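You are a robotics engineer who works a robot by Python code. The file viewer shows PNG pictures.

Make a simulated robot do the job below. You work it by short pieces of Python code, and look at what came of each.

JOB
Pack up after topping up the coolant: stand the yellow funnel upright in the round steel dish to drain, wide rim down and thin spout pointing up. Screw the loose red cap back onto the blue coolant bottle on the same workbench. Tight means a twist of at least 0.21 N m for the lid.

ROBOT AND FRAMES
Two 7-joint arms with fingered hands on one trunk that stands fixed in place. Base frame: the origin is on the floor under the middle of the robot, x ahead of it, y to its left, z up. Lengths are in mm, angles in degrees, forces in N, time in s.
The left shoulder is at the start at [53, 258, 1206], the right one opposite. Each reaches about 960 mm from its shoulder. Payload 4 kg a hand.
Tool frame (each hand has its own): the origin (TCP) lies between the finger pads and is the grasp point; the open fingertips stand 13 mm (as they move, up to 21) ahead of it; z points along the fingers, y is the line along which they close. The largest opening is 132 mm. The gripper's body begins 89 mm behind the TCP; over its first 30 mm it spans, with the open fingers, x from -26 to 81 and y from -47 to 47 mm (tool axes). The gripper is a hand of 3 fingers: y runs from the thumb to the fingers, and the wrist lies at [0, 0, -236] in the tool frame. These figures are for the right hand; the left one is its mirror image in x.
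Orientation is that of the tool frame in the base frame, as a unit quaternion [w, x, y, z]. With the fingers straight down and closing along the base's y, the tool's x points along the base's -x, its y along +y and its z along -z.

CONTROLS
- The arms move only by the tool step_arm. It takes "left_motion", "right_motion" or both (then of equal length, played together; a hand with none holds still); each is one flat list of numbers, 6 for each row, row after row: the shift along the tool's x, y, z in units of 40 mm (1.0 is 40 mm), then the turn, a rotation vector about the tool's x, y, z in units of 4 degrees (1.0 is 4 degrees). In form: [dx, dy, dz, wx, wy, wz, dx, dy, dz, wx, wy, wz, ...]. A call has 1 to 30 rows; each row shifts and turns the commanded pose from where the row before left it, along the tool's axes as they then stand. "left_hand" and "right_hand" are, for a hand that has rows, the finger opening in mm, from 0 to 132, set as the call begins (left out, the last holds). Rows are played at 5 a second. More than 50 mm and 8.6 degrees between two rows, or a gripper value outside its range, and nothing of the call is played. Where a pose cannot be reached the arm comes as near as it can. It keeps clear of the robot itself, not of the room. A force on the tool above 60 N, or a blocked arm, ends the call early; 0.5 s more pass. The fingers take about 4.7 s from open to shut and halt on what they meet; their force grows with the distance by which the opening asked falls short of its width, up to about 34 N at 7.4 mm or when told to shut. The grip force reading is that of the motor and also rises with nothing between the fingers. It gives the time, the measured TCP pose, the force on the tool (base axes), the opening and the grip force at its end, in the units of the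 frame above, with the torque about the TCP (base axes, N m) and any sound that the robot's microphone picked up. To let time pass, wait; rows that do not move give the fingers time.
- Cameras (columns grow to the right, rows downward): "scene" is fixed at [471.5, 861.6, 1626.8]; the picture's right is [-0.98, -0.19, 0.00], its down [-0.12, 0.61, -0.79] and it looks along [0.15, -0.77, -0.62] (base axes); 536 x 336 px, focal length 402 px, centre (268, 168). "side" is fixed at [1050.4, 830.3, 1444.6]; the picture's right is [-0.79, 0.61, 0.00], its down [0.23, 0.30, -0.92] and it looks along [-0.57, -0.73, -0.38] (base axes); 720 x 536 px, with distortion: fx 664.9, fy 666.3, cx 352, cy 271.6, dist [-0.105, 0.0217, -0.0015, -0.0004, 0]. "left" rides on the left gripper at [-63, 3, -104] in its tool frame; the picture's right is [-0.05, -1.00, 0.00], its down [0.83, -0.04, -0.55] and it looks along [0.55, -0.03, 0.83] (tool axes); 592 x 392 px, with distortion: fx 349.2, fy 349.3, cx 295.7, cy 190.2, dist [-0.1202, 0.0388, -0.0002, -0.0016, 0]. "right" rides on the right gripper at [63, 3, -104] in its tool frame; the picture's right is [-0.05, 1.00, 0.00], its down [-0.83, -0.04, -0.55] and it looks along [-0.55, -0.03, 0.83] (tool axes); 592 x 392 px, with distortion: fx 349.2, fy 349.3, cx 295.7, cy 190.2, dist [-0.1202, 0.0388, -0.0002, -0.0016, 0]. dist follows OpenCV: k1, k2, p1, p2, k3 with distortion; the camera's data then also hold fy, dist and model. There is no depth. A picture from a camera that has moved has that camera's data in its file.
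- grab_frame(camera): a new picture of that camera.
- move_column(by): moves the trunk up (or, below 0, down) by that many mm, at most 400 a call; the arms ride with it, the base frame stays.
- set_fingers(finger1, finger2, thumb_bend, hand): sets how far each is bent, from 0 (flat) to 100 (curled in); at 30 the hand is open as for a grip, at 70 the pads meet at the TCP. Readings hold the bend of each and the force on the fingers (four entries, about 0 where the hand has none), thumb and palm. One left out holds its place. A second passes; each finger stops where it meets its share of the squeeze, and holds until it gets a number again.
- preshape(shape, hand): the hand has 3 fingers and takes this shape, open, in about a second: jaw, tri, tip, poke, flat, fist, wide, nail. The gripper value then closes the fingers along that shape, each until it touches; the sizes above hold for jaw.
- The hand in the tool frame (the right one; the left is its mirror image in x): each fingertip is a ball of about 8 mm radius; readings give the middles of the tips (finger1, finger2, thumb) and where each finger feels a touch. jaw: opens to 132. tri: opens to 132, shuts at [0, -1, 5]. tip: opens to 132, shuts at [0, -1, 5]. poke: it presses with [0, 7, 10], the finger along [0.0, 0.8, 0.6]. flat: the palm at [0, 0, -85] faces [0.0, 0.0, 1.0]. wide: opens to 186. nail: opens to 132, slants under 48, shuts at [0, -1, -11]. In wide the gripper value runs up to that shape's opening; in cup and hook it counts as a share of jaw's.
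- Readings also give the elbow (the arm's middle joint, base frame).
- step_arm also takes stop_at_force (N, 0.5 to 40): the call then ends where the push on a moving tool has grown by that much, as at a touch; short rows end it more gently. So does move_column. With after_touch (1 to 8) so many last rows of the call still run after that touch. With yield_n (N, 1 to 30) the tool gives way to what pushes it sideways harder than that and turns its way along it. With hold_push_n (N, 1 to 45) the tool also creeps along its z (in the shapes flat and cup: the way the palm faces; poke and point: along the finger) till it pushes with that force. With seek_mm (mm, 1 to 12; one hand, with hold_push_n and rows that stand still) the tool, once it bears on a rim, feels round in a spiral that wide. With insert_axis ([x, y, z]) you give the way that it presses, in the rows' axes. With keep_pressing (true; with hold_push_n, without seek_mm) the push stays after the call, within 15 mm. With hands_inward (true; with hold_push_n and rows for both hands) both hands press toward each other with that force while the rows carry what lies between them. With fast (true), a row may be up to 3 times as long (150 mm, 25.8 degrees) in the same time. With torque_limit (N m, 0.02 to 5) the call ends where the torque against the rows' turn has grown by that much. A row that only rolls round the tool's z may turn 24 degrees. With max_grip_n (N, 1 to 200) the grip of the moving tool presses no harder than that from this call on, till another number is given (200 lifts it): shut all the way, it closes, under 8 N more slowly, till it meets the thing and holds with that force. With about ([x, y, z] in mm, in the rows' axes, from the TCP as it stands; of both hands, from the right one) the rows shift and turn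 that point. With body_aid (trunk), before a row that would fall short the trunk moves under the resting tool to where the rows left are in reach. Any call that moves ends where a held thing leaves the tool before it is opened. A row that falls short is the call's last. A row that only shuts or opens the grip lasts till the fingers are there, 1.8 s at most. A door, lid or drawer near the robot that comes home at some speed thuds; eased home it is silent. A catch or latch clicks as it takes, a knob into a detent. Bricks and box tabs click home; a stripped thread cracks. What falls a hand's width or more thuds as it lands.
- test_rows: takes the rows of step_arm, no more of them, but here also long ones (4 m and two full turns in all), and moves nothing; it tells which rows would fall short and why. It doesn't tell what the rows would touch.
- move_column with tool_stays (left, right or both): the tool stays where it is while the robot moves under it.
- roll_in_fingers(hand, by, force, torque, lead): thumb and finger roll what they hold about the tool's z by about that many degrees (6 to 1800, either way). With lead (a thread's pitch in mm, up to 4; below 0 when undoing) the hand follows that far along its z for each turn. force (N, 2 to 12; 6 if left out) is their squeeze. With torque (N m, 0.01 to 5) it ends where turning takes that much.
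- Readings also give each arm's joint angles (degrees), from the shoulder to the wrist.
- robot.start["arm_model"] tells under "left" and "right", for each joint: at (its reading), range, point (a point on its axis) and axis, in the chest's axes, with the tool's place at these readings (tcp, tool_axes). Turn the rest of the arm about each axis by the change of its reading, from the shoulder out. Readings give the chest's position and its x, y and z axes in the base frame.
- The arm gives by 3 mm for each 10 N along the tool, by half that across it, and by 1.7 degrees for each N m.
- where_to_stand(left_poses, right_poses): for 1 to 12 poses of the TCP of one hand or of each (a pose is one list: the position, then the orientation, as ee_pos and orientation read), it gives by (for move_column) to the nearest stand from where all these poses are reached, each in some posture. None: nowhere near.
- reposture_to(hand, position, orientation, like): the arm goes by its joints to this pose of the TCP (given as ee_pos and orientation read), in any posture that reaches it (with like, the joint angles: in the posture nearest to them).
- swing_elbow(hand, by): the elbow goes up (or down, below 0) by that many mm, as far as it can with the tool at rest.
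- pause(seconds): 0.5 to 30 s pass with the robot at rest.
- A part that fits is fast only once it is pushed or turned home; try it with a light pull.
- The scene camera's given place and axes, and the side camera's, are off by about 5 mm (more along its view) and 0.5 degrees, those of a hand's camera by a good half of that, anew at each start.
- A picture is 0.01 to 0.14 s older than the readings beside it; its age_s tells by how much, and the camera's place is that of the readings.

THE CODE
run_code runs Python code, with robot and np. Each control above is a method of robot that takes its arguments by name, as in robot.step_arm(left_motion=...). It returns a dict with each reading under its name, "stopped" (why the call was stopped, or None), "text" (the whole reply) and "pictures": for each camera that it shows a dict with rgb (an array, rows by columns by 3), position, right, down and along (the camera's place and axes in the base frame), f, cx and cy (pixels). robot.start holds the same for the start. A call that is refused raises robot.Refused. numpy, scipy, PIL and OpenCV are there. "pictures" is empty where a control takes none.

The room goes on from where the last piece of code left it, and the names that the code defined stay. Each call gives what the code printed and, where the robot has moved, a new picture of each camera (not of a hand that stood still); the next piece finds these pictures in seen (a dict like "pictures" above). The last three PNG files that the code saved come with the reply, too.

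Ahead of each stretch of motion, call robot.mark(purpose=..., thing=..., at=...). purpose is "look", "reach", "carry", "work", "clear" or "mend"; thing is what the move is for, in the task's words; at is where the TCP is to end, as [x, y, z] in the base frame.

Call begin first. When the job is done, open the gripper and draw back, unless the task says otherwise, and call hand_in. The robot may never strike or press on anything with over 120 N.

Request:
begin()

```text
The code runs in /workdir/runs/start0.
t: 0.0
left_ee_pos: [365.4, 329.3, 1262.3]
left_orientation: [-0.001, -0.001, 1.0, 0.0]
left_force: [0.0, 0.1, -0.8]
left_wrist_torque: [0.01, 0.0, 0.03]
left_width: 132.2
left_finger_force: 0.0
left_shape: jaw
left_bend: [30.0, 30.0, 30.0]
left_finger forces: [0.0, 0.0, 0.0, 0.0, 0.1, 0.0]
left_fingertips: [[-12.0, 74.1, 4.8], [11.8, 74.8, 4.7], [0.7, -75.9, 3.9]]
left_joint angles: [11.5, 121.9, 26.1, 109.7, -49.2, 103.2, -58.8]
left_elbow: [69.1, 540.2, 1400.4]
right_ee_pos: [488.9, -29.2, 1281.8]
right_orientation: [0.0, 0.0, 1.0, 0.0]
right_force: [0.0, 0.3, -0.2]
right_wrist_torque: [0.01, -0.03, 0.02]
right_width: 132.0
right_finger_force: 0.0
right_shape: jaw
right_bend: [30.0, 30.0, 30.0]
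right_finger forces: [0.0, 0.1, 0.0, 0.1, 0.0, 0.0]
right_fingertips: [[11.6, 73.9, 4.8], [-11.9, 74.2, 5.3], [0.3, -74.4, 4.2]]
right_joint angles: [126.1, 21.0, -82.6, 74.8, -67.4, 112.5, 150.2]
right_elbow: [338.2, -352.4, 1366.8]
trunk travel left (down, up): [-238.0, 224.0]
chest position: [24.2, 9.4, 1210.9]
chest axes: [[0.9904, 0.0001, -0.138], [-0.0011, 1.0, -0.0072], [0.138, 0.0073, 0.9904]]
at 0 s; pictures: scene, right, left, side
```

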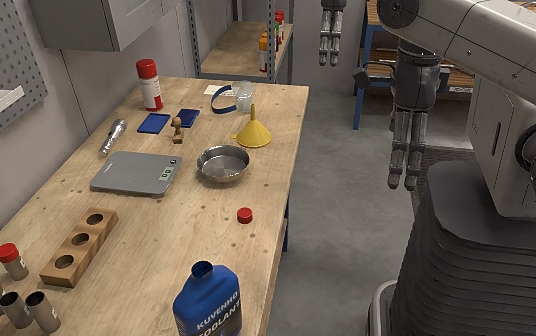

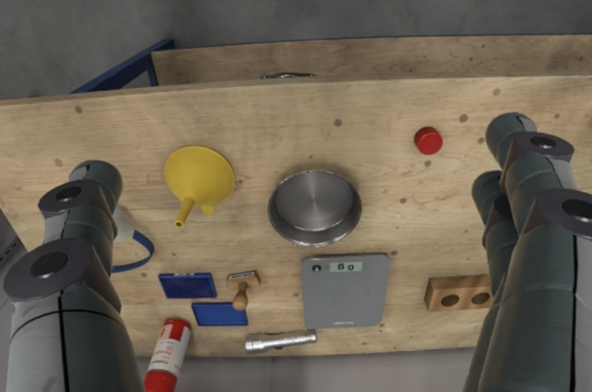

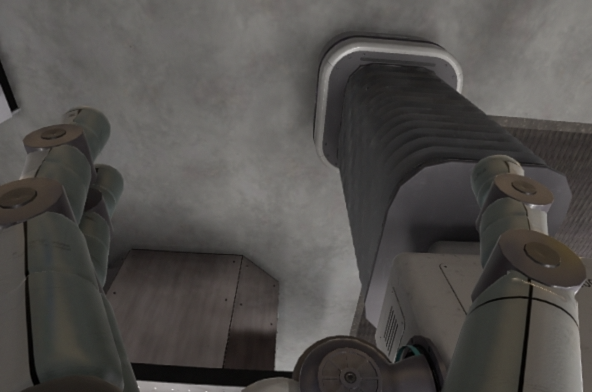

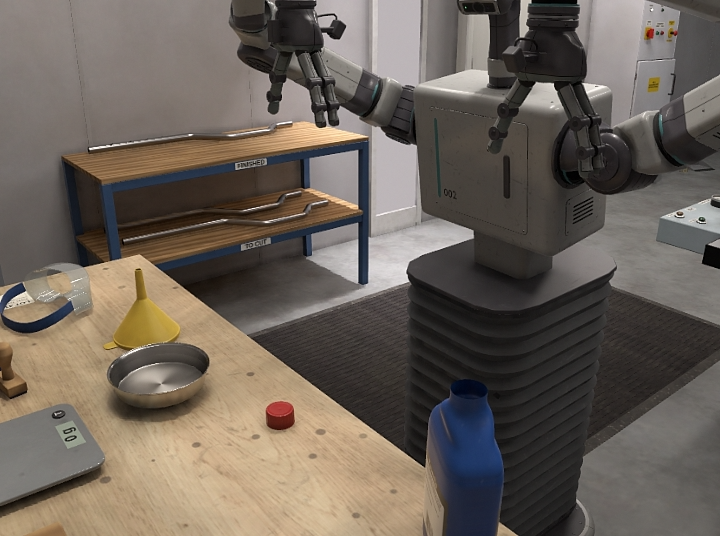

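```python
import numpy as np, cv2
from PIL import Image
S=robot.start
print(S.keys())
for k,p in S['pictures'].items():
    print(k,{a:(b if a!='rgb' else b.shape) for a,b in p.items()})
print(S['arm_model'])
def up(p,name,box=None,s=3):
    im=Image.fromarray(p['rgb'])
    if box: im=im.crop(box)
    im.resize((im.width*s,im.height*s),Image.BICUBIC).save(name)
P0=S['pictures']
up(P0['scene'],'a.png');up(P0['side'],'b.png',s=2);up(P0['right'],'c.png')
```

```text
dict_keys(['stopped', 'text', 't', 'left_ee_pos', 'left_orientation', 'left_force', 'left_wrist_torque', 'left_width', 'left_finger_force', 'left_shape', 'left_bend', 'left_finger forces', 'left_fingertips', 'left_joint angles', 'left_elbow', 'right_ee_pos', 'right_orientation', 'right_force', 'right_wrist_torque', 'right_width', 'right_finger_force', 'right_shape', 'right_bend', 'right_finger forces', 'right_fingertips', 'right_joint angles', 'right_elbow', 'trunk travel left (down, up)', 'chest position', 'chest axes', 'pictures', 'arm_model'])
scene {'position': array([ 471.5,  861.6, 1626.8]), 'right': array([-0.9823, -0.1871,  0.    ]), 'down': array([-0.1154,  0.6059, -0.7872]), 'along': array([ 0.1472, -0.7733, -0.6167]), 'f': 402.0, 'cx': 268.0, 'cy': 168.0, 'age_s': 0.024, 'rgb': (336, 536, 3)}
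right {'position': array([ 427.4,  -25.5, 1386.1]), 'right': array([ 0.0517,  0.9987, -0.0025]), 'down': array([ 0.8314, -0.0416,  0.5541]), 'along': array([ 0.5532, -0.0308, -0.8324]), 'f': 349.2, 'cx': 295.7, 'cy': 190.2, 'fy': 349.3, 'dist': array([-0.1202,  0.0388, -0.0002, -0.0016,  0.    ]), 'model': 'radial', 'age_s': 0.026, 'rgb': (392, 592, 3)}
left {'position': array([ 429. ,  331.5, 1366.8]), 'right': array([ 0.0541, -0.9985, -0.0019]), 'down': array([-0.8293, -0.046 ,  0.557 ]), 'along': array([-0.5562, -0.0285, -0.8305]), 'f': 349.2, 'cx': 295.7, 'cy': 190.2, 'fy': 349.3, 'dist': array([-0.1202,  0.0388, -0.0002, -0.0016,  0.    ]), 'model': 'radial', 'age_s': 0.022, 'rgb': (392, 592, 3)}
side {'position': array([1050.4,  830.3, 1444.6]), 'right': array([-0.7906,  0.6123,  0.    ]), 'down': array([ 0.233 ,  0.3009, -0.9248]), 'along': array([-0.5663, -0.7311, -0.3806]), 'f': 664.9, 'cx': 352.0, 'cy': 271.6, 'fy': 666.3, 'dist': array([-0.105 ,  0.0217, -0.0015, -0.0004,  0.    ]), 'model': 'radial', 'age_s': 0.014, 'rgb': (536, 720, 3)}
{'left': {'at': [11.48, 121.94, 26.06, 109.73, -49.18, 103.24, -58.85], 'range': [[-66.0, 170.0], [-23.0, 147.0], [-147.0, 147.0], [2.0, 144.0], [-164.0, 164.0], [-115.0, 115.0], [-172.0, 172.0]], 'point': [[29.0, 175.9, 0.3], [28.9, 249.5, 0.9], [17.6, 335.5, 54.2], [16.5, 528.9, 196.0], [116.1, 491.1, 258.0], [283.4, 307.0, 338.5], [291.4, 307.8, 284.1]], 'axis': [[0.001, -1.0, -0.0072], [0.9781, -0.0005, 0.2079], [0.1108, -0.8448, -0.5235], [0.5877, 0.4805, -0.6509], [-0.7918, 0.5069, -0.3407], [0.51, 0.8557, 0.0879], [-0.1458, -0.0146, 0.9892]], 'slides': [False, False, False, False, False, False, False], 'tcp': [317.9, 310.4, 104.7], 'tool_axes': [[-0.9893, 0.0001, -0.1458], [-0.0021, 0.9999, 0.0145], [0.1458, 0.0146, -0.9892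]]}, 'right': {'at': [126.1, 21.02, -82.65, 74.78, -67.38, 112.49, 150.21], 'range': [[-66.0, 170.0], [-23.0, 147.0], [-147.0, 147.0], [2.0, 144.0], [-164.0, 164.0], [-115.0, 115.0], [-172.0, 172.0]], 'point': [[29.4, -193.3, -2.3], [29.4, -266.9, -2.8], [105.8, -303.8, 53.6], [290.6, -360.7, 195.5], [359.0, -284.4, 264.0], [403.8, -50.4, 371.6], [411.8, -49.7, 317.2]], 'axis': [[0.001, -1.0, -0.0072], [0.5965, 0.0063, -0.8026], [0.7496, -0.3619, 0.5542], [-0.6283, -0.1256, 0.7678], [0.3977, 0.7963, 0.4557], [-0.8589, 0.4978, -0.1204], [0.1461, 0.0128, -0.9892]], 'slides': [False, False, False, False, False, False, False], 'tcp': [438.3, -47.3, 137.8], 'tool_axes': [[-0.9893, 0.0011, -0.1461], [-0.0008, 0.9999, 0.0128], [0.1461, 0.0128, -0.9892]]}}
at 0 s; pictures: a.png, b.png, c.png
```

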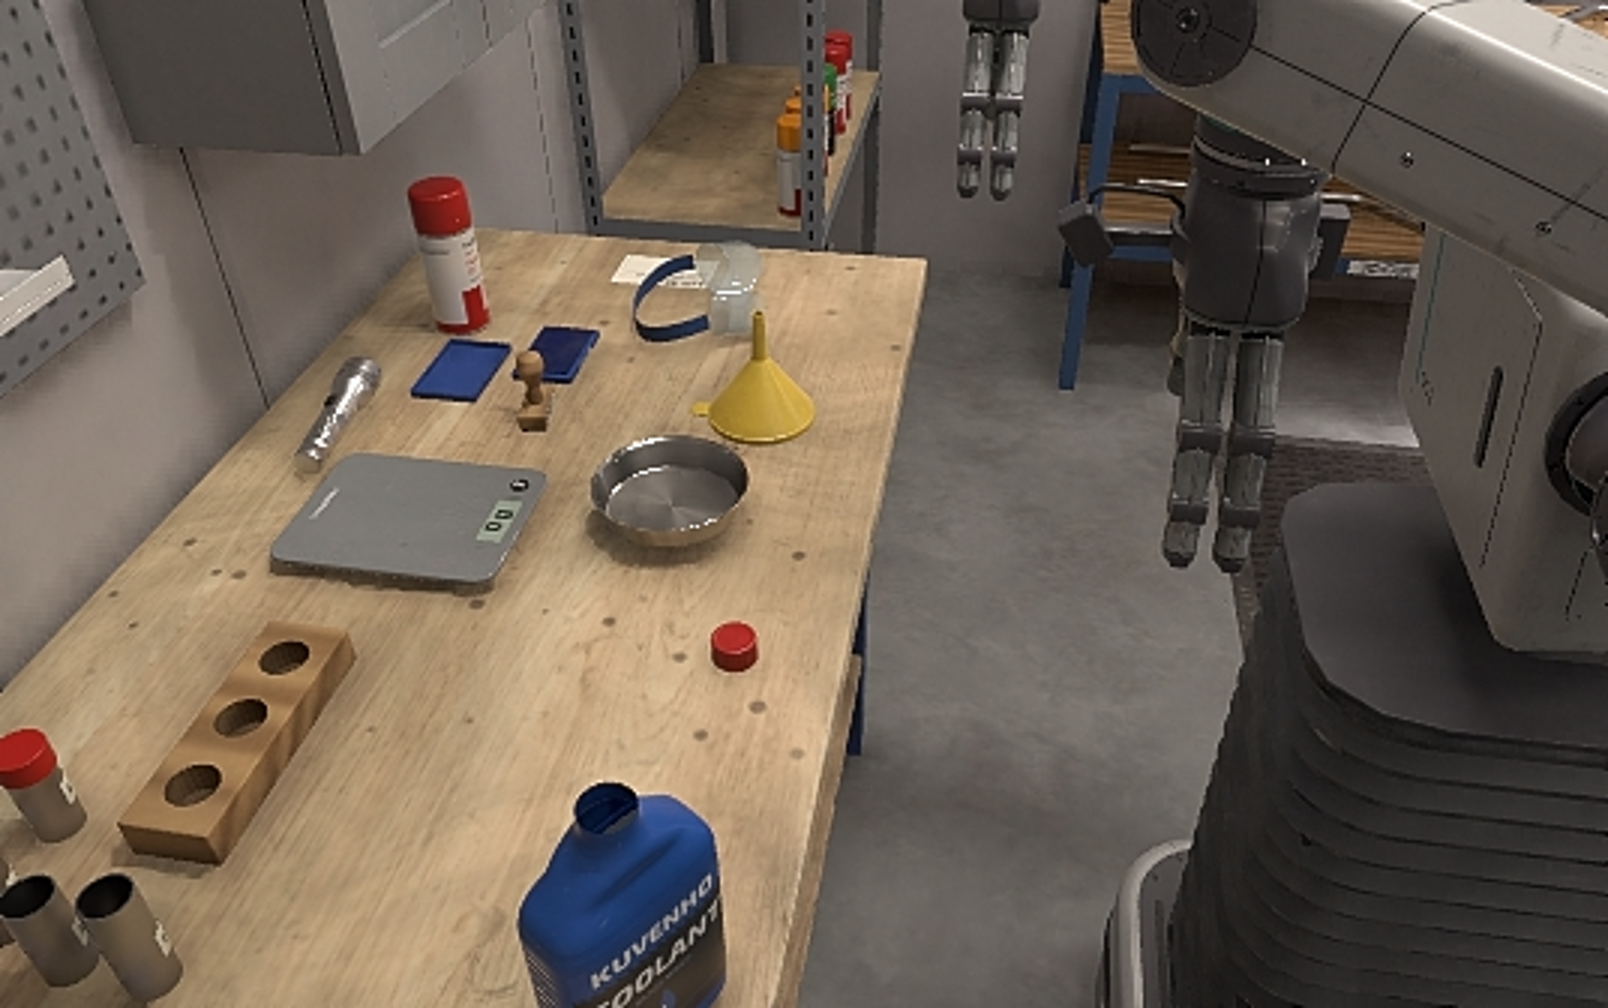

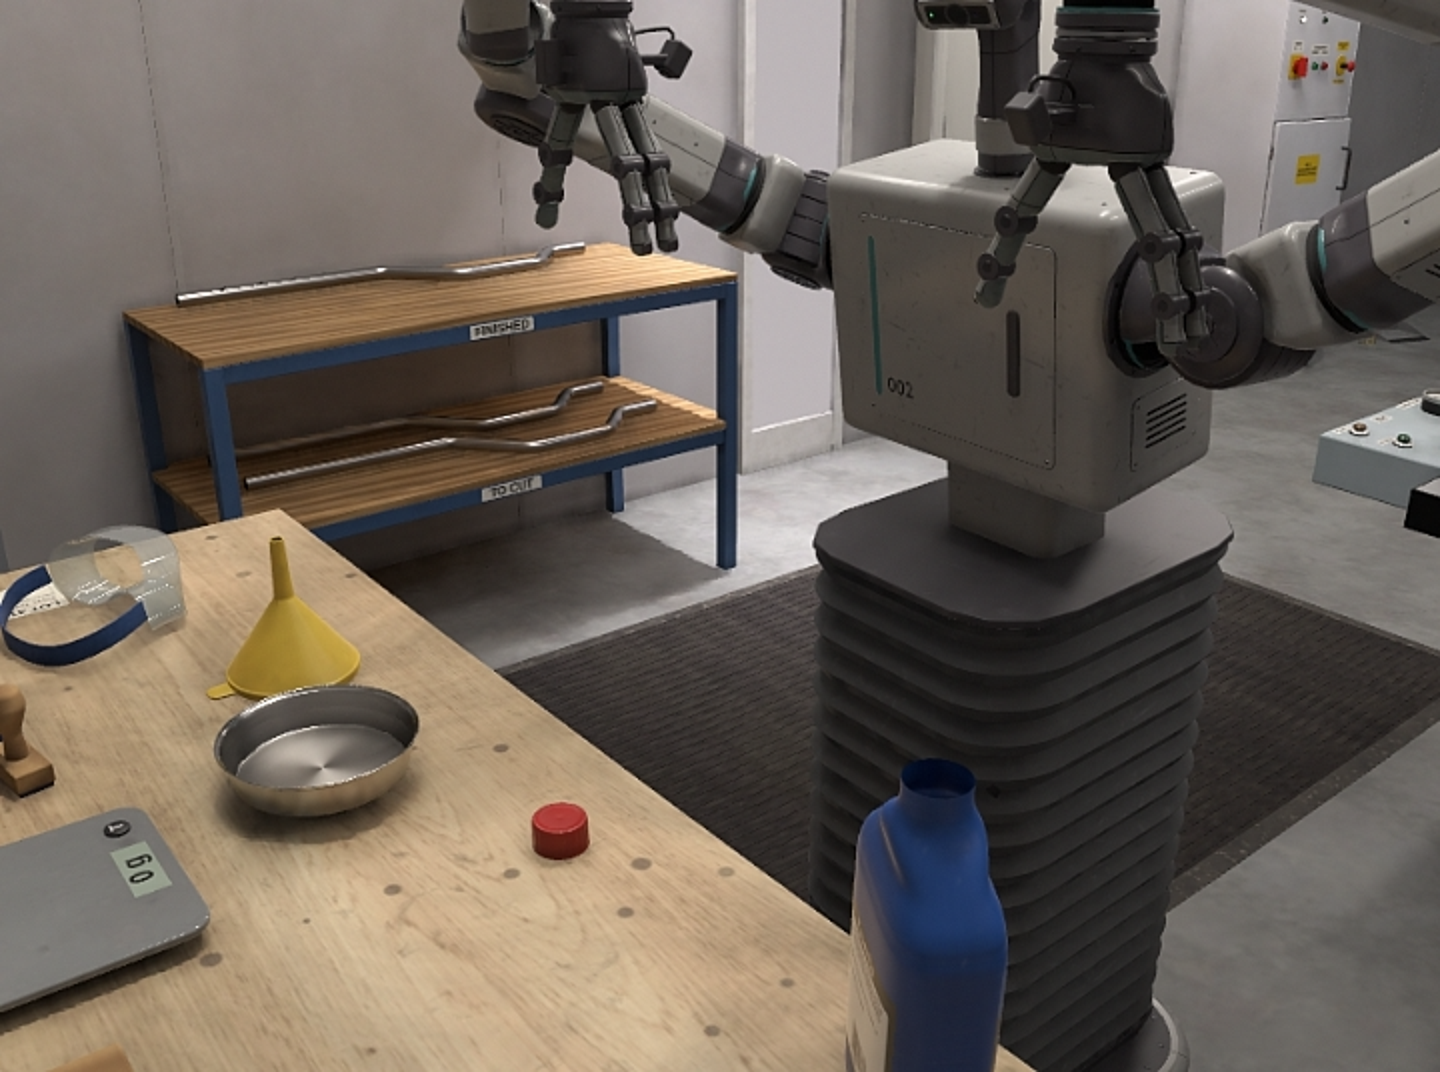

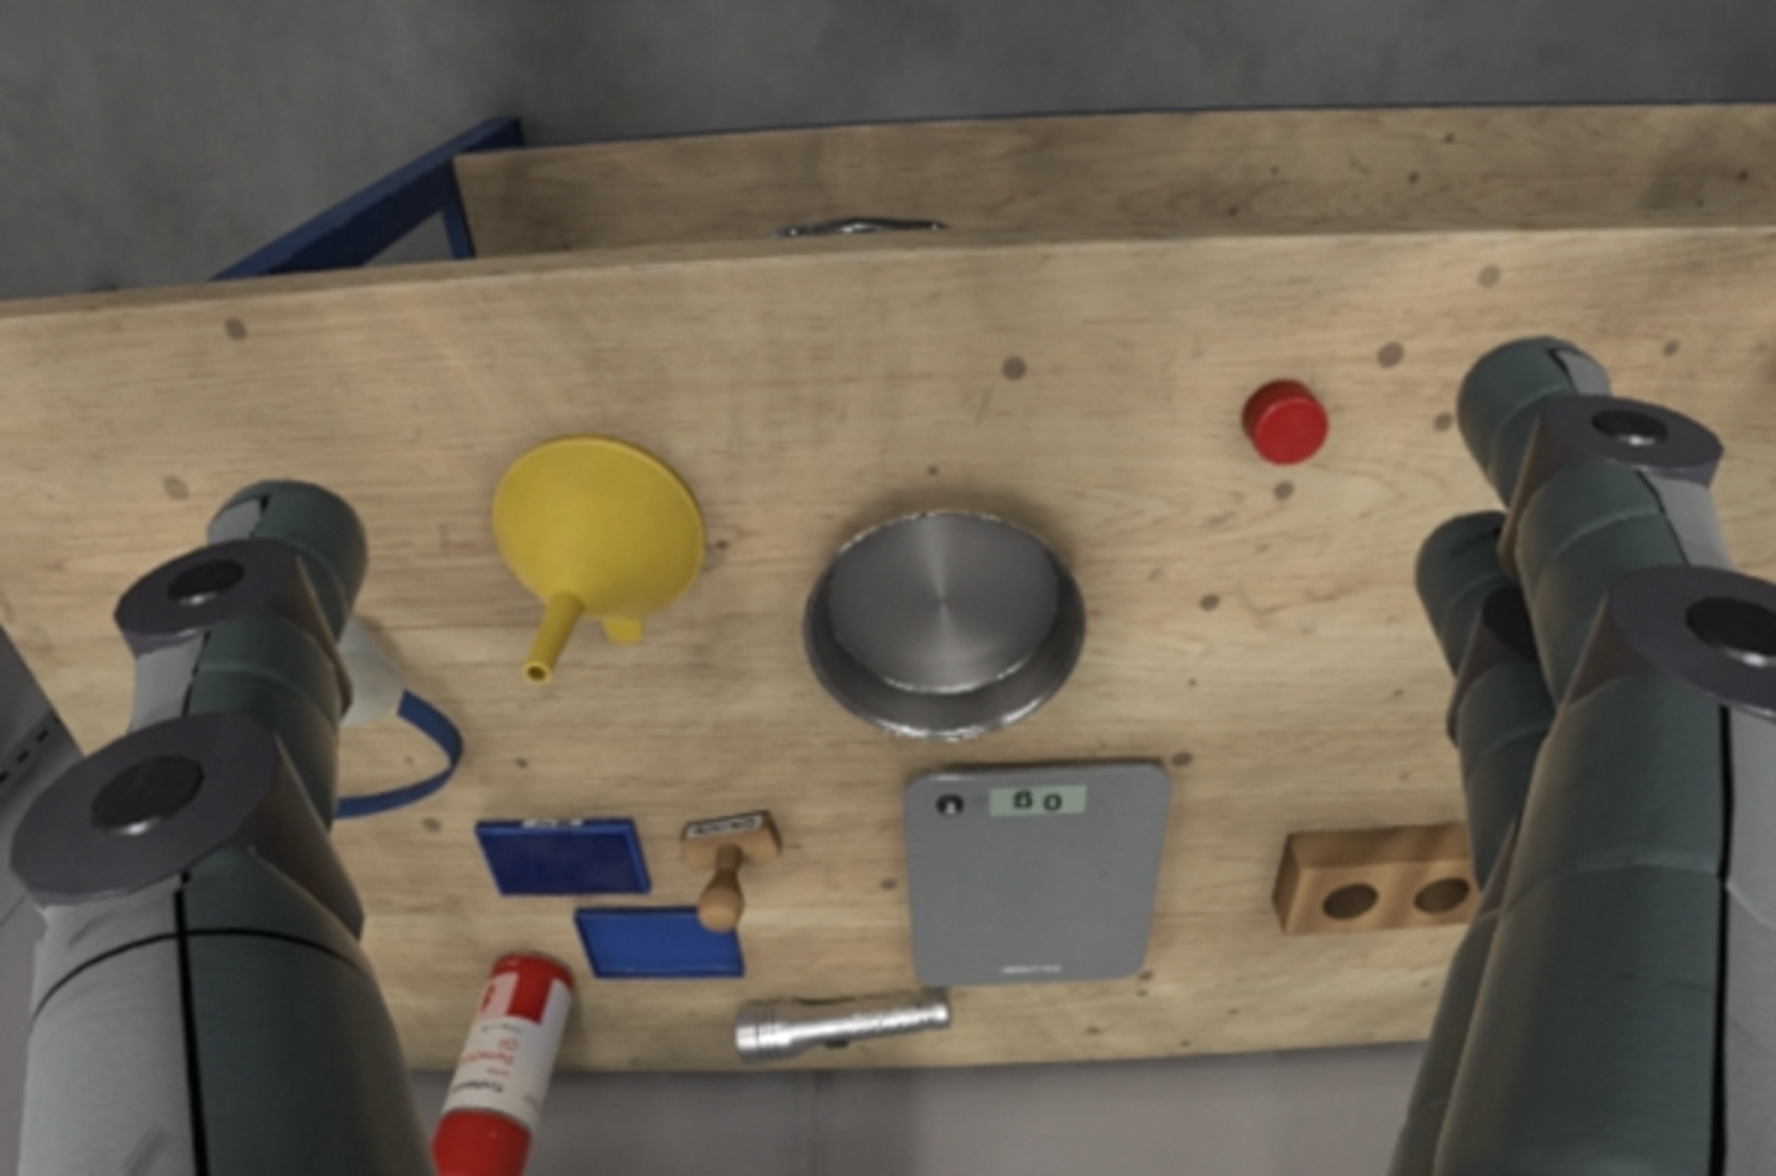

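```python
from scipy.spatial.transform import Rotation as Rot
from scipy.optimize import least_squares
def Kd(p):
    K=np.array([[p['f'],0,p['cx']],[0,p.get('fy',p['f']),p['cy']],[0,0,1.]])
    return K,np.array(p.get('dist',np.zeros(5)),float)
def Rc(p): return np.array([p['right'],p['down'],p['along']],float)
def ray(p,uv):
    K,d=Kd(p)
    n=cv2.undistortPointsIter(np.array([[uv]],float),K,d,None,None,(3,50,1e-9))[0,0]
    v=Rc(p).T@np.array([n[0],n[1],1]); return np.array(p['position'],float),v/np.linalg.norm(v)
def proj(p,X):
    K,d=Kd(p); X=np.atleast_2d(np.array(X,float))
    c=(X-np.array(p['position']))@Rc(p).T
    return cv2.projectPoints(c,np.zeros(3),np.zeros(3),K,d)[0][:,0]
def tri(obs):
    A=np.zeros((3,3));b=np.zeros(3);rs=[]
    for p,uv in obs:
        o,v=ray(p,uv);M=np.eye(3)-np.outer(v,v);A+=M;b+=M@o;rs.append((M,o))
    X=np.linalg.solve(A,b)
    return X.round(1),[round(float(np.linalg.norm(M@(X-o))),1) for M,o in rs]
def onz(p,uv,z):
    o,v=ray(p,uv);return (o+v*(z-o[2])/v[2]).round(1)
def px(u,v,s,box=(0,0)): return ((u+.5)/s-.5+box[0],(v+.5)/s-.5+box[1])
sc,sd,rh=P0['scene'],P0['side'],P0['right']
pts={'spout':[(758,314),(277,540),(538,672)],
'captop':[(735,637),(560,818),(1290,428)],
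'knot1':[(798,555),(501,748),(1014,368)],
'knot2':[(758,707),(641,863),(1391,354)],
'knot3':[(680,657),(512,873),(1284,490)],
'knot4':[(609,622),(393,889),(1210,602)],
'knot5':[(477,604),(211,959),(1181,759)],
'knot6':[(700,735),(626,912),(1442,422)],
'knot7':[(797,753),(726,872),(1490,275)],
'knot8':[(895,347),(351,575),(236,329)],
'dishc':[(670,505),(323,766),(942,607)],
}
for k,(a,b,c) in pts.items():
    print(k,tri([(sc,px(*a,3)),(sd,px(*b,2)),(rh,px(*c,3))]))
print('neck',tri([(sc,px(606,805,3)),(sd,px(938,778,2))]))
up(sc,'a.png',(160,245,260,336),10);up(sd,'b.png',(400,365,540,536),7);up(sd,'c.png',(90,255,320,440),6)
```

```text
spout (array([ 713.9, -194.3, 1027.1]), [7.2, 4.9, 3.9])
captop (array([660.7, 162.6, 923.4]), [3.3, 2.7, 1.8])
knot1 (array([632.3,  27.1, 903.8]), [4.7, 3.6, 2.6])
knot2 (array([630.6, 216.6, 903.5]), [2.8, 2.6, 1.5])
knot3 (array([706.6, 173.3, 903.4]), [3.5, 3.3, 2.0])
knot4 (array([778.7, 141.9, 902.8]), [4.5, 3.9, 2.3])
knot5 (array([901.5, 139.2, 902. ]), [5.5, 4.5, 2.9])
knot6 (array([669. , 253.1, 903. ]), [3.0, 3.1, 2.0])
knot7 (array([590.7, 258.6, 903.7]), [2.0, 1.9, 1.2])
knot8 (array([ 588.6, -355.7,  907.2]), [8.0, 4.2, 4.8])
dishc (array([763.9, -10.7, 916.6]), [6.1, 5.3, 3.8])
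neck (array([ 648.7,  487.4, 1115. ]), [1.3, 1.3])
at 0 s; pictures: a.png, b.png, c.png
```

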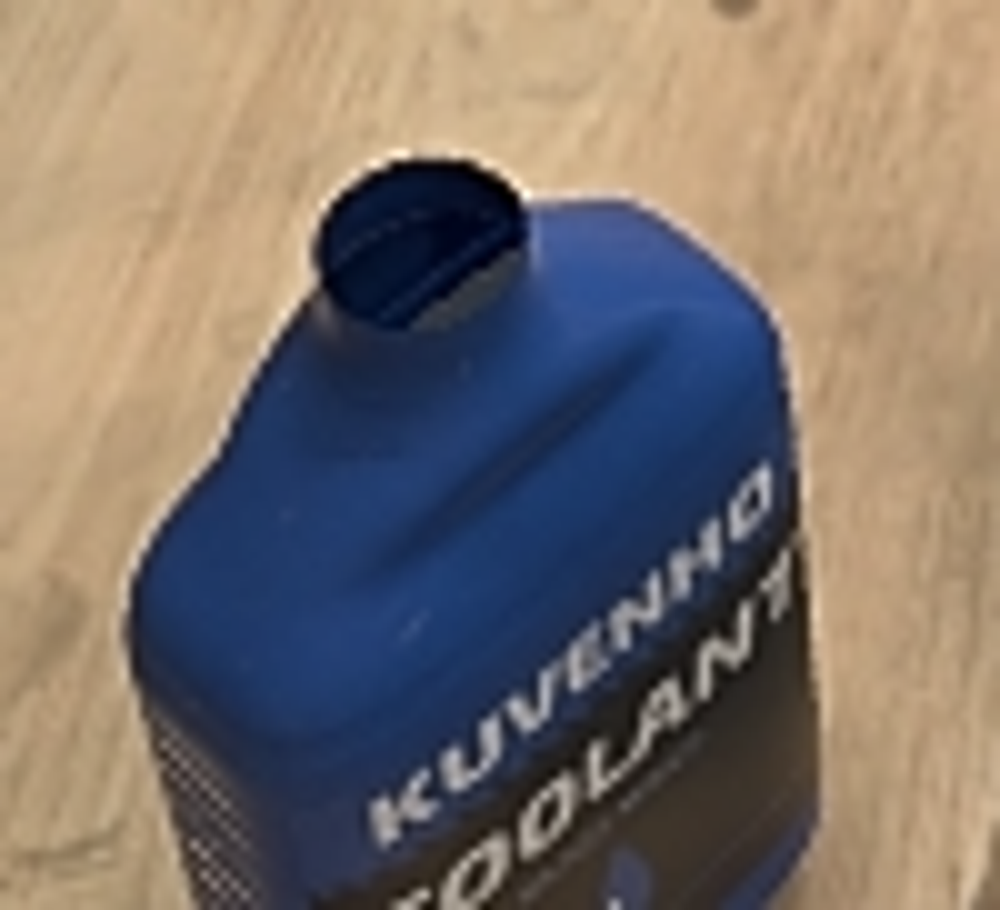

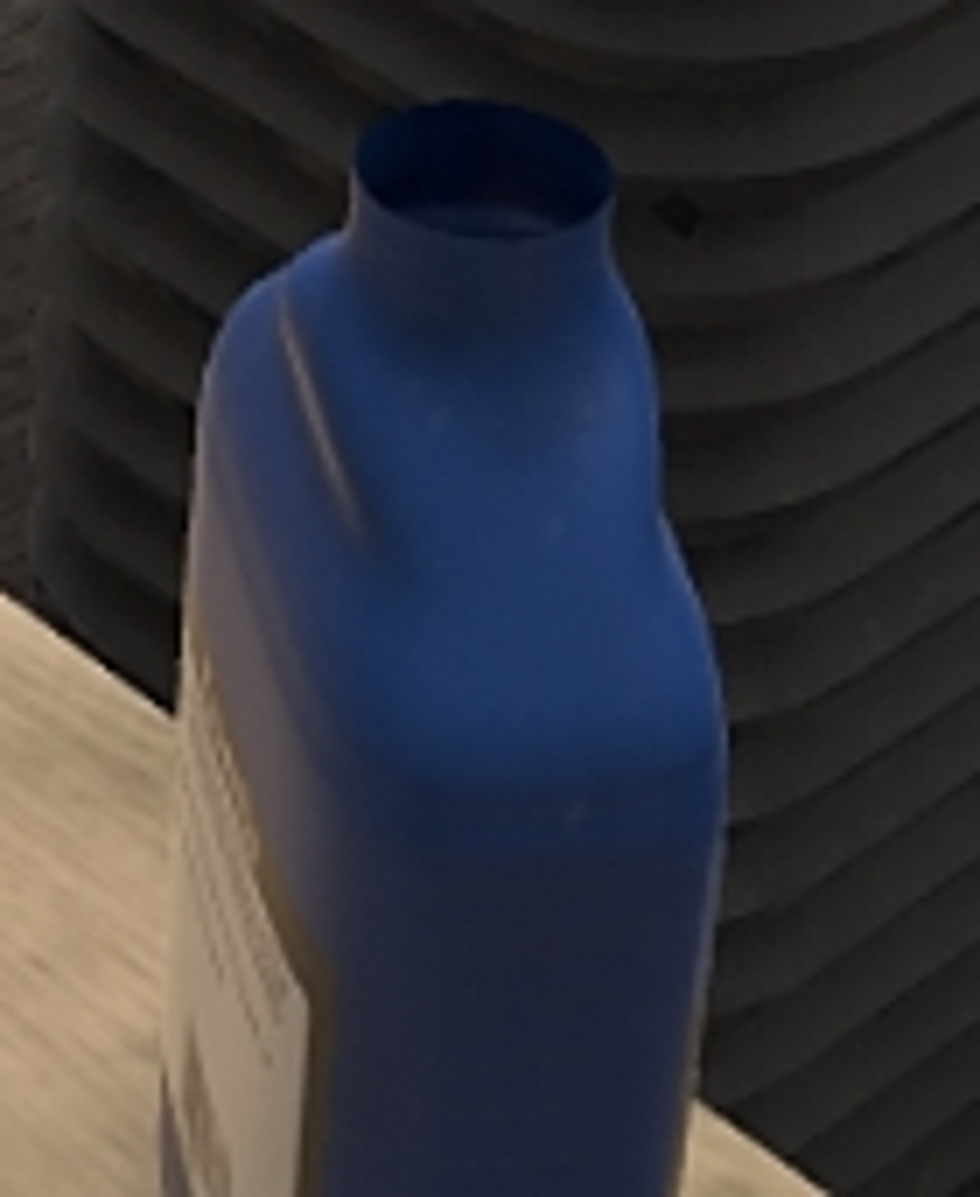

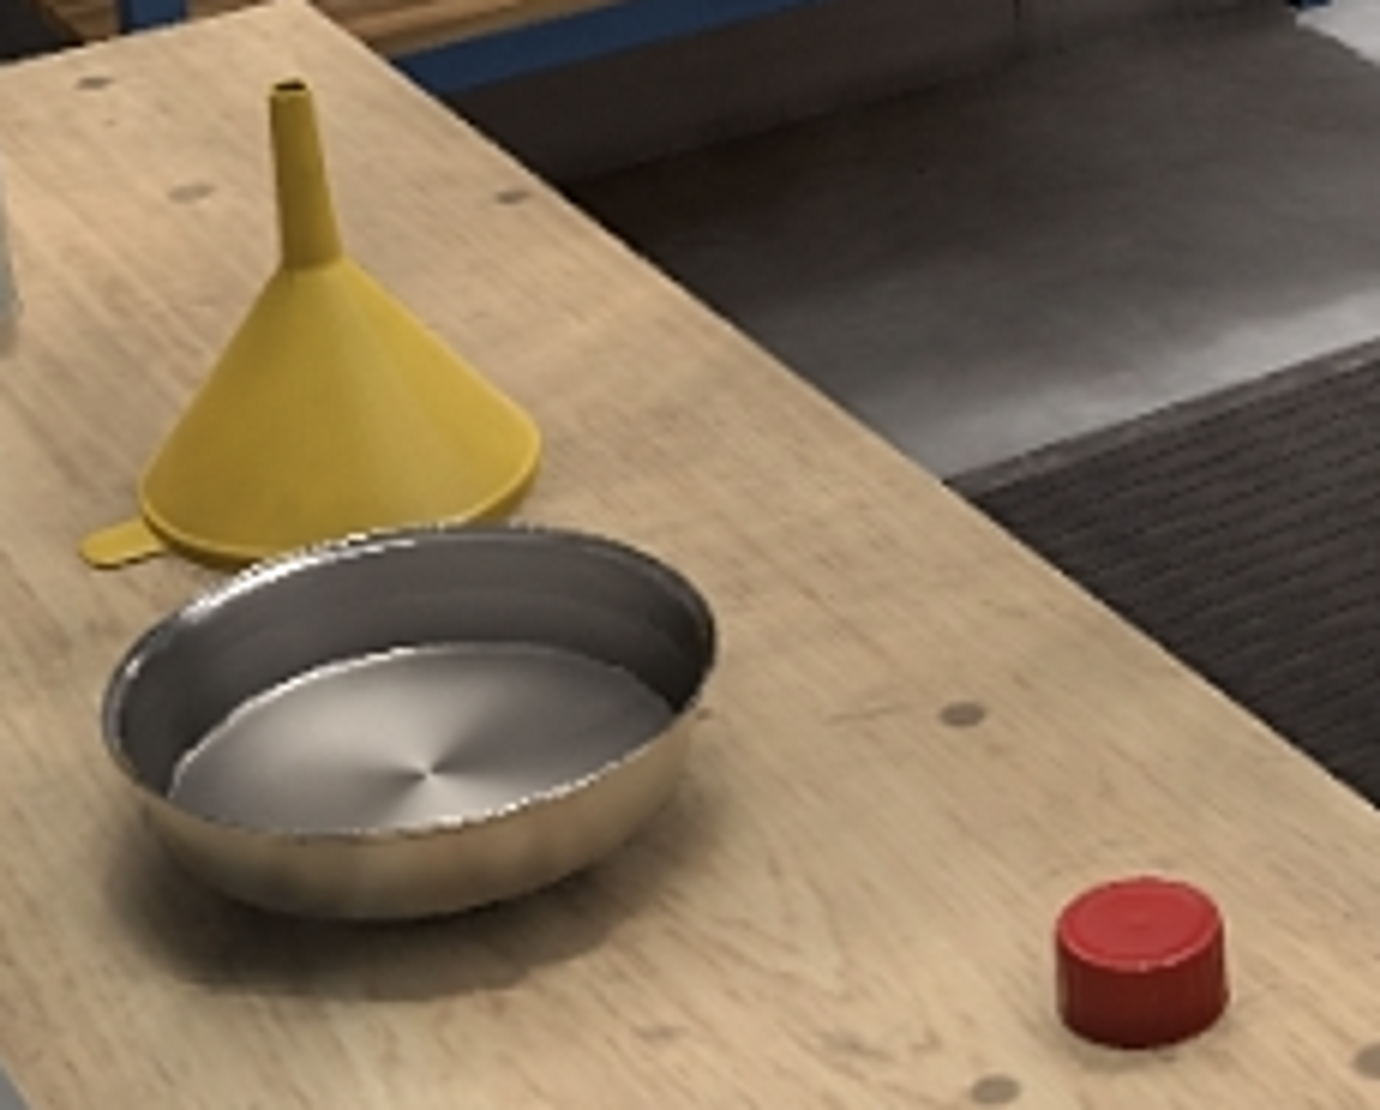

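```python
up(sc,'a.png',(300,20,440,200),7);up(sd,'b.png',(250,60,360,140),12);up(sd,'c.png',(470,100,620,190),10)
def blob(p,uv,r=6):
    g=p['rgb'].astype(float).sum(2)
    u,v=uv
    for it in range(4):
        ui,vi=int(round(u)),int(round(v))
        w=g[vi-r:vi+r+1,ui-r:ui+r+1]
        bg=np.percentile(w,70);d=bg-w;d=np.clip(d-0.4*d.max(),0,None)
        yy,xx=np.mgrid[vi-r:vi+r+1,ui-r:ui+r+1]
        u,v=(d*xx).sum()/d.sum(),(d*yy).sum()/d.sum()
    return (u,v)
KN={}
for k,(a,b,c) in pts.items():
    if k.startswith('knot'):
        KN[k]=[blob(sc,px(*a,3),4),blob(sd,px(*b,2),6),blob(rh,px(*c,3),5 if k!='knot6' else 4)]
        print(k,np.round(KN[k],1).tolist(),np.round([px(*a,3),px(*b,2),px(*c,3)],1).tolist())
def Rq(q): return Rot.from_quat([q[1],q[2],q[3],q[0]])
def qR(R): q=R.as_quat(); return [float(q[3]),float(q[0]),float(q[1]),float(q[2])]
for h in ['left','right']:
    T=Rq(S[h+'_orientation']).apply(np.array(S[h+'_fingertips']))+S[h+'_ee_pos']
    print(h,T.round(1),proj(sc,T).round(1),proj(sd,T).round(1))
```

```text
knot1 [[265.7, 184.8], [250.0, 373.8], [337.6, 122.4]] [[265.7, 184.7], [250.2, 373.8], [337.7, 122.3]]
knot2 [[252.0, 235.2], [320.2, 431.5], [463.0, 118.0]] [[252.3, 235.3], [320.2, 431.2], [463.3, 117.7]]
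knot3 [[226.1, 218.7], [255.2, 436.4], [427.3, 163.1]] [[226.3, 218.7], [255.8, 436.2], [427.7, 163.0]]
knot4 [[202.6, 206.7], [196.1, 444.3], [402.7, 200.1]] [[202.7, 207.0], [196.2, 444.2], [403.0, 200.3]]
knot5 [[157.7, 195.4], [93.3, 472.7], [392.7, 253.1]] [[158.7, 201.0], [105.2, 479.2], [393.3, 252.7]]
knot6 [[233.2, 244.6], [312.5, 455.7], [481.2, 139.7]] [[233.0, 244.7], [312.8, 455.8], [480.3, 140.3]]
knot7 [[265.2, 250.8], [362.7, 435.6], [496.0, 91.8]] [[265.3, 250.7], [362.8, 435.8], [496.3, 91.3]]
knot8 [[305.8, 118.0], [185.5, 284.3], [78.1, 109.2]] [[298.0, 115.3], [175.2, 287.2], [78.3, 109.3]]
left [[ 377.2  403.4 1257.5]
 [ 353.4  404.1 1257.6]
 [ 364.8  253.4 1258.4]] [[394.2 185. ]
 [411.6 187.3]
 [396.9 129. ]] [[584.  175.1]
 [596.  172.2]
 [493.3 150.6]]
right [[ 477.3   44.7 1277. ]
 [ 500.8   45.  1276.5]
 [ 488.6 -103.6 1277.6]] [[337.7  63.6]
 [326.5  63. ]
 [336.3  38. ]] [[332.8 123.5]
 [319.7 125.6]
 [272.8 111.5]]
at 0 s; pictures: a.png, b.png, c.png
```

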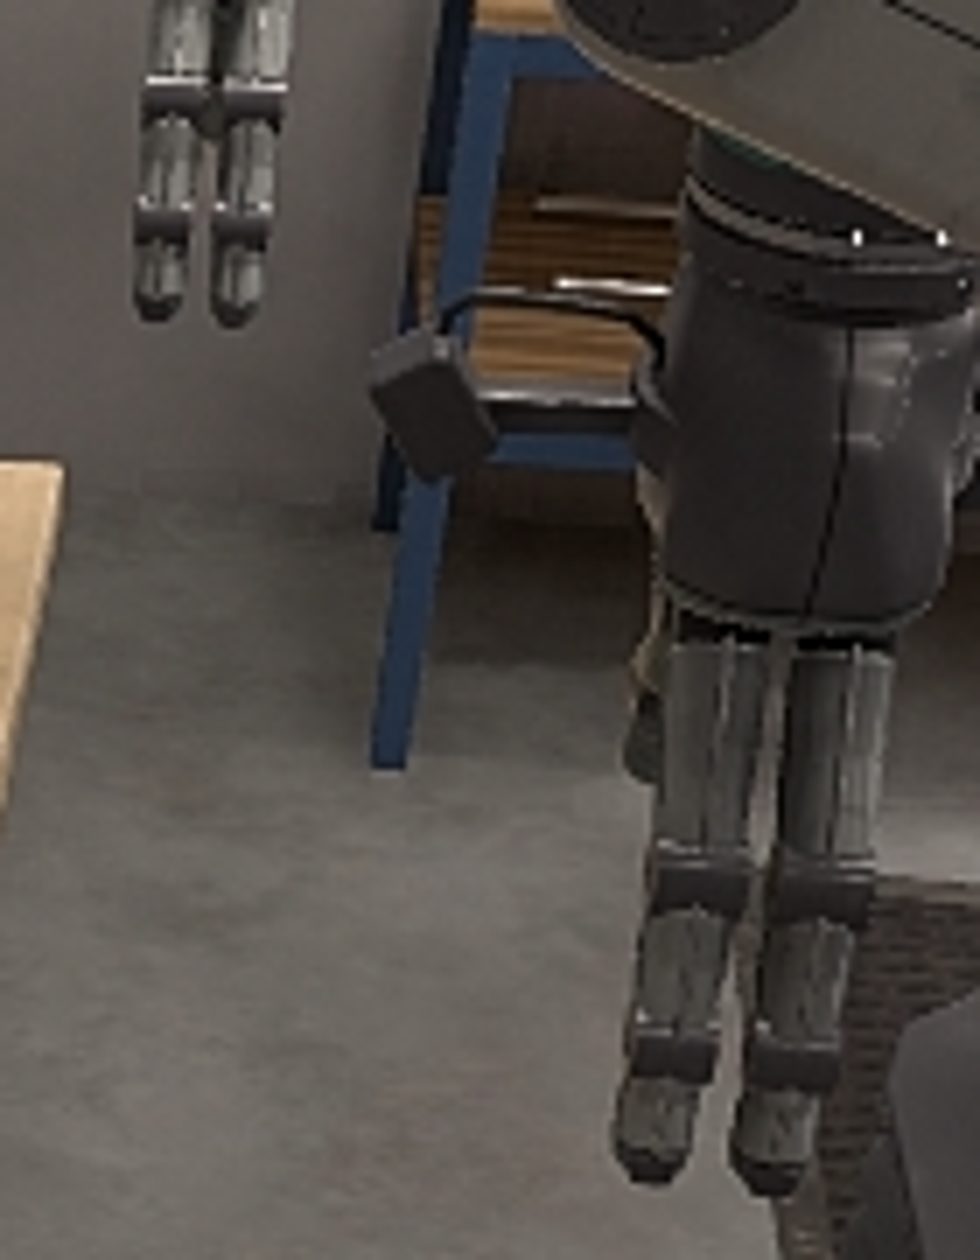

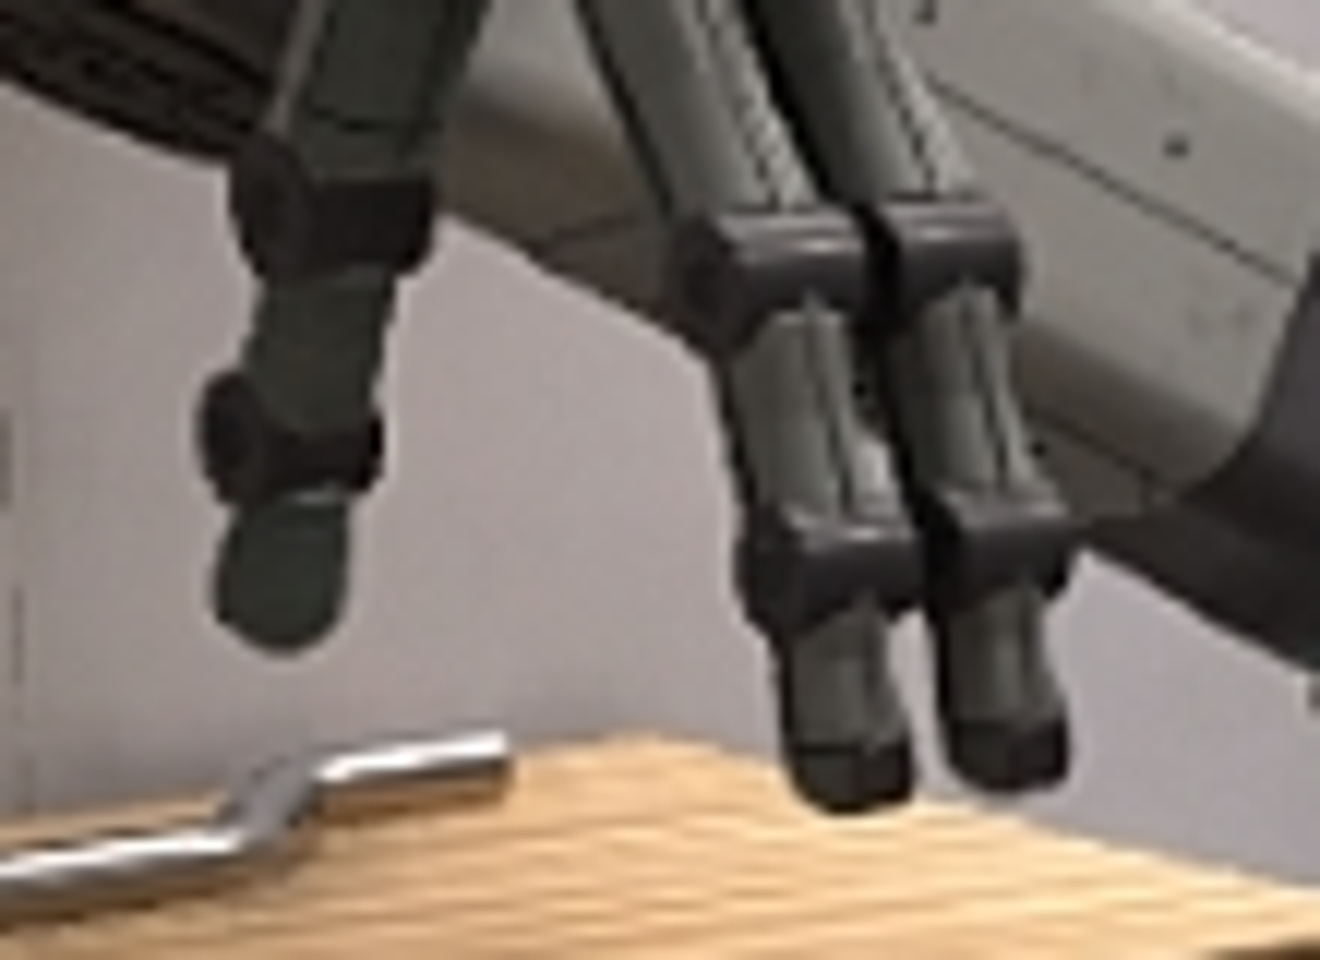

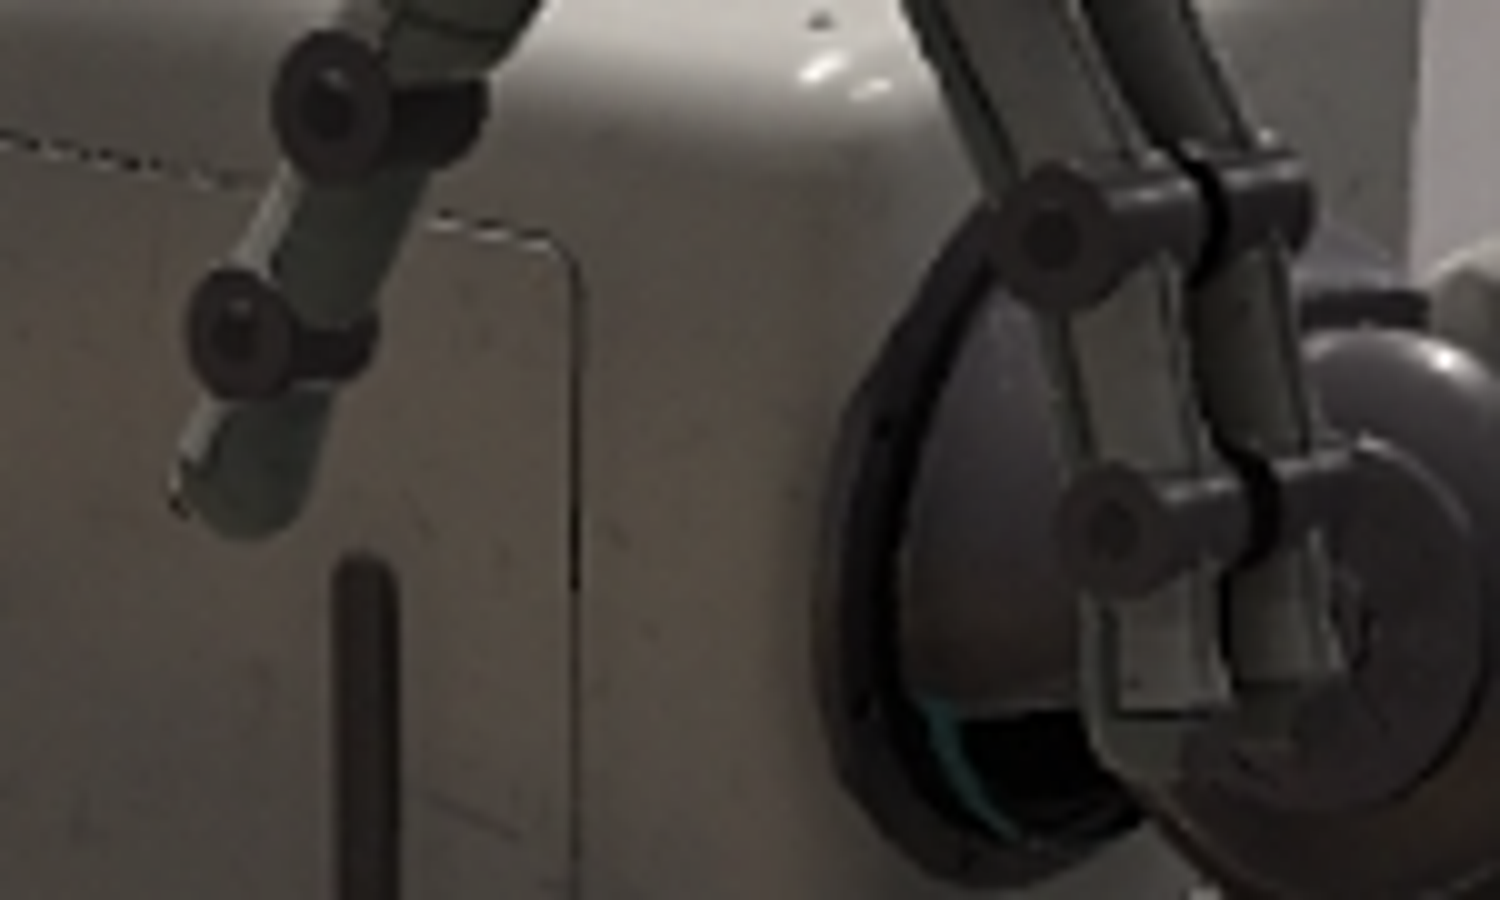

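```python
CAMS=['scene','side','right','left']
CAL={c:np.zeros(6) for c in CAMS}
def cor(name,p,d=None):
    d=CAL[name] if d is None else d
    R=Rc(p); U,_,Vt=np.linalg.svd(R); R=U@Vt
    q=dict(p); q['position']=np.array(p['position'])+R.T@d[:3]
    R2=Rot.from_rotvec(np.radians(d[3:])).as_matrix()@R
    q['right'],q['down'],q['along']=R2
    return q
OBS=[] # (cam,pic,key,uv,sigma)
FIX={}
for k,(a,b,c) in pts.items():
    uv=[px(*a,3),px(*b,2),px(*c,3)]
    if k in KN and k not in('knot5','knot8'): uv=KN[k]; 
    if k=='knot6': uv=[uv[0],uv[1],px(*c,3)]
    for n,p,u in zip(CAMS,[sc,sd,rh],uv):
        if k=='dishc' and n=='scene': continue
        OBS.append((n,p,k,u,0.4 if k.startswith('knot') else .7))
def tips(r,h): return Rq(r[h+'_orientation']).apply(np.array(r[h+'_fingertips']))+r[h+'_ee_pos']
for h in ['left','right']:
    for i,t in enumerate(tips(S,h)): FIX[h[0]+str(i)]=t
for k,u in {'r1':(160,298),'r0':(236,302),'l0':(655,1142),'l1':(772,1156)}.items(): OBS.append(('scene',sc,k,px(*u,7,(300,20)),.8))
for k,u in {'r2':(280,592),'r1':(850,755),'r0':(1008,732)}.items(): OBS.append(('side',sd,k,px(*u,12,(250,60)),.9))
for k,u in {'l2':(243,477),'l0':(1160,720)}.items(): OBS.append(('side',sd,k,px(*u,10,(470,100)),1.1))
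for k,u in {'r2':(287,557),'r0':(1535,412),'r1':(1482,575)}.items(): OBS.append(('right',rh,k,px(*u,3),3))
OBS.append(('scene',sc,'neck',px(422,243,10,(160,245)),.5));OBS.append(('side',sd,'neck',px(484,168,7,(400,365)),.5))
def bundle(verbose=True):
    global PT,ZT
    keys=sorted({o[2] for o in OBS if o[2] not in FIX})
    X0=[tri([(cor(o[0],o[1]),o[3]) for o in OBS if o[2]==k])[0] for k in keys]
    x0=np.r_[np.concatenate([CAL[c] for c in CAMS]),903,np.ravel(X0)]
    def f(x):
        C={c:x[6*i:6*i+6] for i,c in enumerate(CAMS)};X=dict(zip(keys,x[25:].reshape(-1,3)));X.update(FIX)
        r=[(proj(cor(n,p,C[n]),X[k])[0]-u)/s for n,p,k,u,s in OBS]
        for c in CAMS: r.append(C[c]/(np.array([3.5,3.5,6,.35,.35,.35])*(1 if c in('scene','side') else .55)))
        r.append([(X[k][2]-x[24])/.2 for k in keys if k.startswith('knot')])
        return np.concatenate(r)
    s=least_squares(f,x0)
    for i,c in enumerate(CAMS): CAL[c]=s.x[6*i:6*i+6]
    PT=dict(zip(keys,s.x[25:].reshape(-1,3)));ZT=s.x[24]
    sg=np.sqrt(np.diag(np.linalg.inv(s.jac.T@s.jac)))
    if verbose:
        print('cost',s.cost,len(OBS),'table',ZT,sg[24]);print({c:CAL[c].round(2) for c in CAMS})
        for i,k in enumerate(keys): print(k,PT[k].round(1),sg[25+3*i:28+3*i].round(1))
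        for o,e in zip(OBS,s.fun[:2*len(OBS)].reshape(-1,2)):
            if np.abs(e).max()>2: print('out',o[0],o[2],e.round(1))
bundle()
up(rh,'a.png',(150,130,380,255),6);up(rh,'b.png',(400,115,460,170),14);up(sc,'c.png',(185,95,290,235),8)
```

```text
cost 10.62034071302851 46 table 899.6197021913854 1.2451690725556315
{'scene': array([-1.24,  0.53,  2.91, -0.01, -0.46, -0.82]), 'side': array([ 0.68,  1.6 ,  0.86,  0.15,  0.12, -0.09]), 'right': array([-0.71, -3.22,  2.29, -0.01,  0.  , -0.04]), 'left': array([-0., -0., -0.,  0.,  0.,  0.])}
captop [658.8 159.9 919.6] [1.2 1.3 1.5]
dishc [760.8 -14.3 913.6] [1.4 1.6 1.6]
knot1 [629.9  24.3 899.6] [1.  1.2 1.3]
knot2 [629.5 214.  899.6] [1.  1.1 1.2]
knot3 [705.3 170.  899.6] [1.1 1.2 1.3]
knot4 [776.8 138.  899.6] [1.2 1.3 1.3]
knot5 [899.5 135.3 899.6] [1.4 1.5 1.3]
knot6 [667.5 250.2 899.6] [1.1 1.2 1.3]
knot7 [589.8 256.5 899.6] [1.  1.1 1.2]
knot8 [ 584.5 -362.2  899.6] [1.2 2.3 1.3]
neck [ 647.7  484.5 1110.9] [1.3 1.4 1.2]
spout [ 710.1 -198.1 1023.3] [1.3 1.7 1.5]
at 0 s; pictures: a.png, b.png, c.png
```

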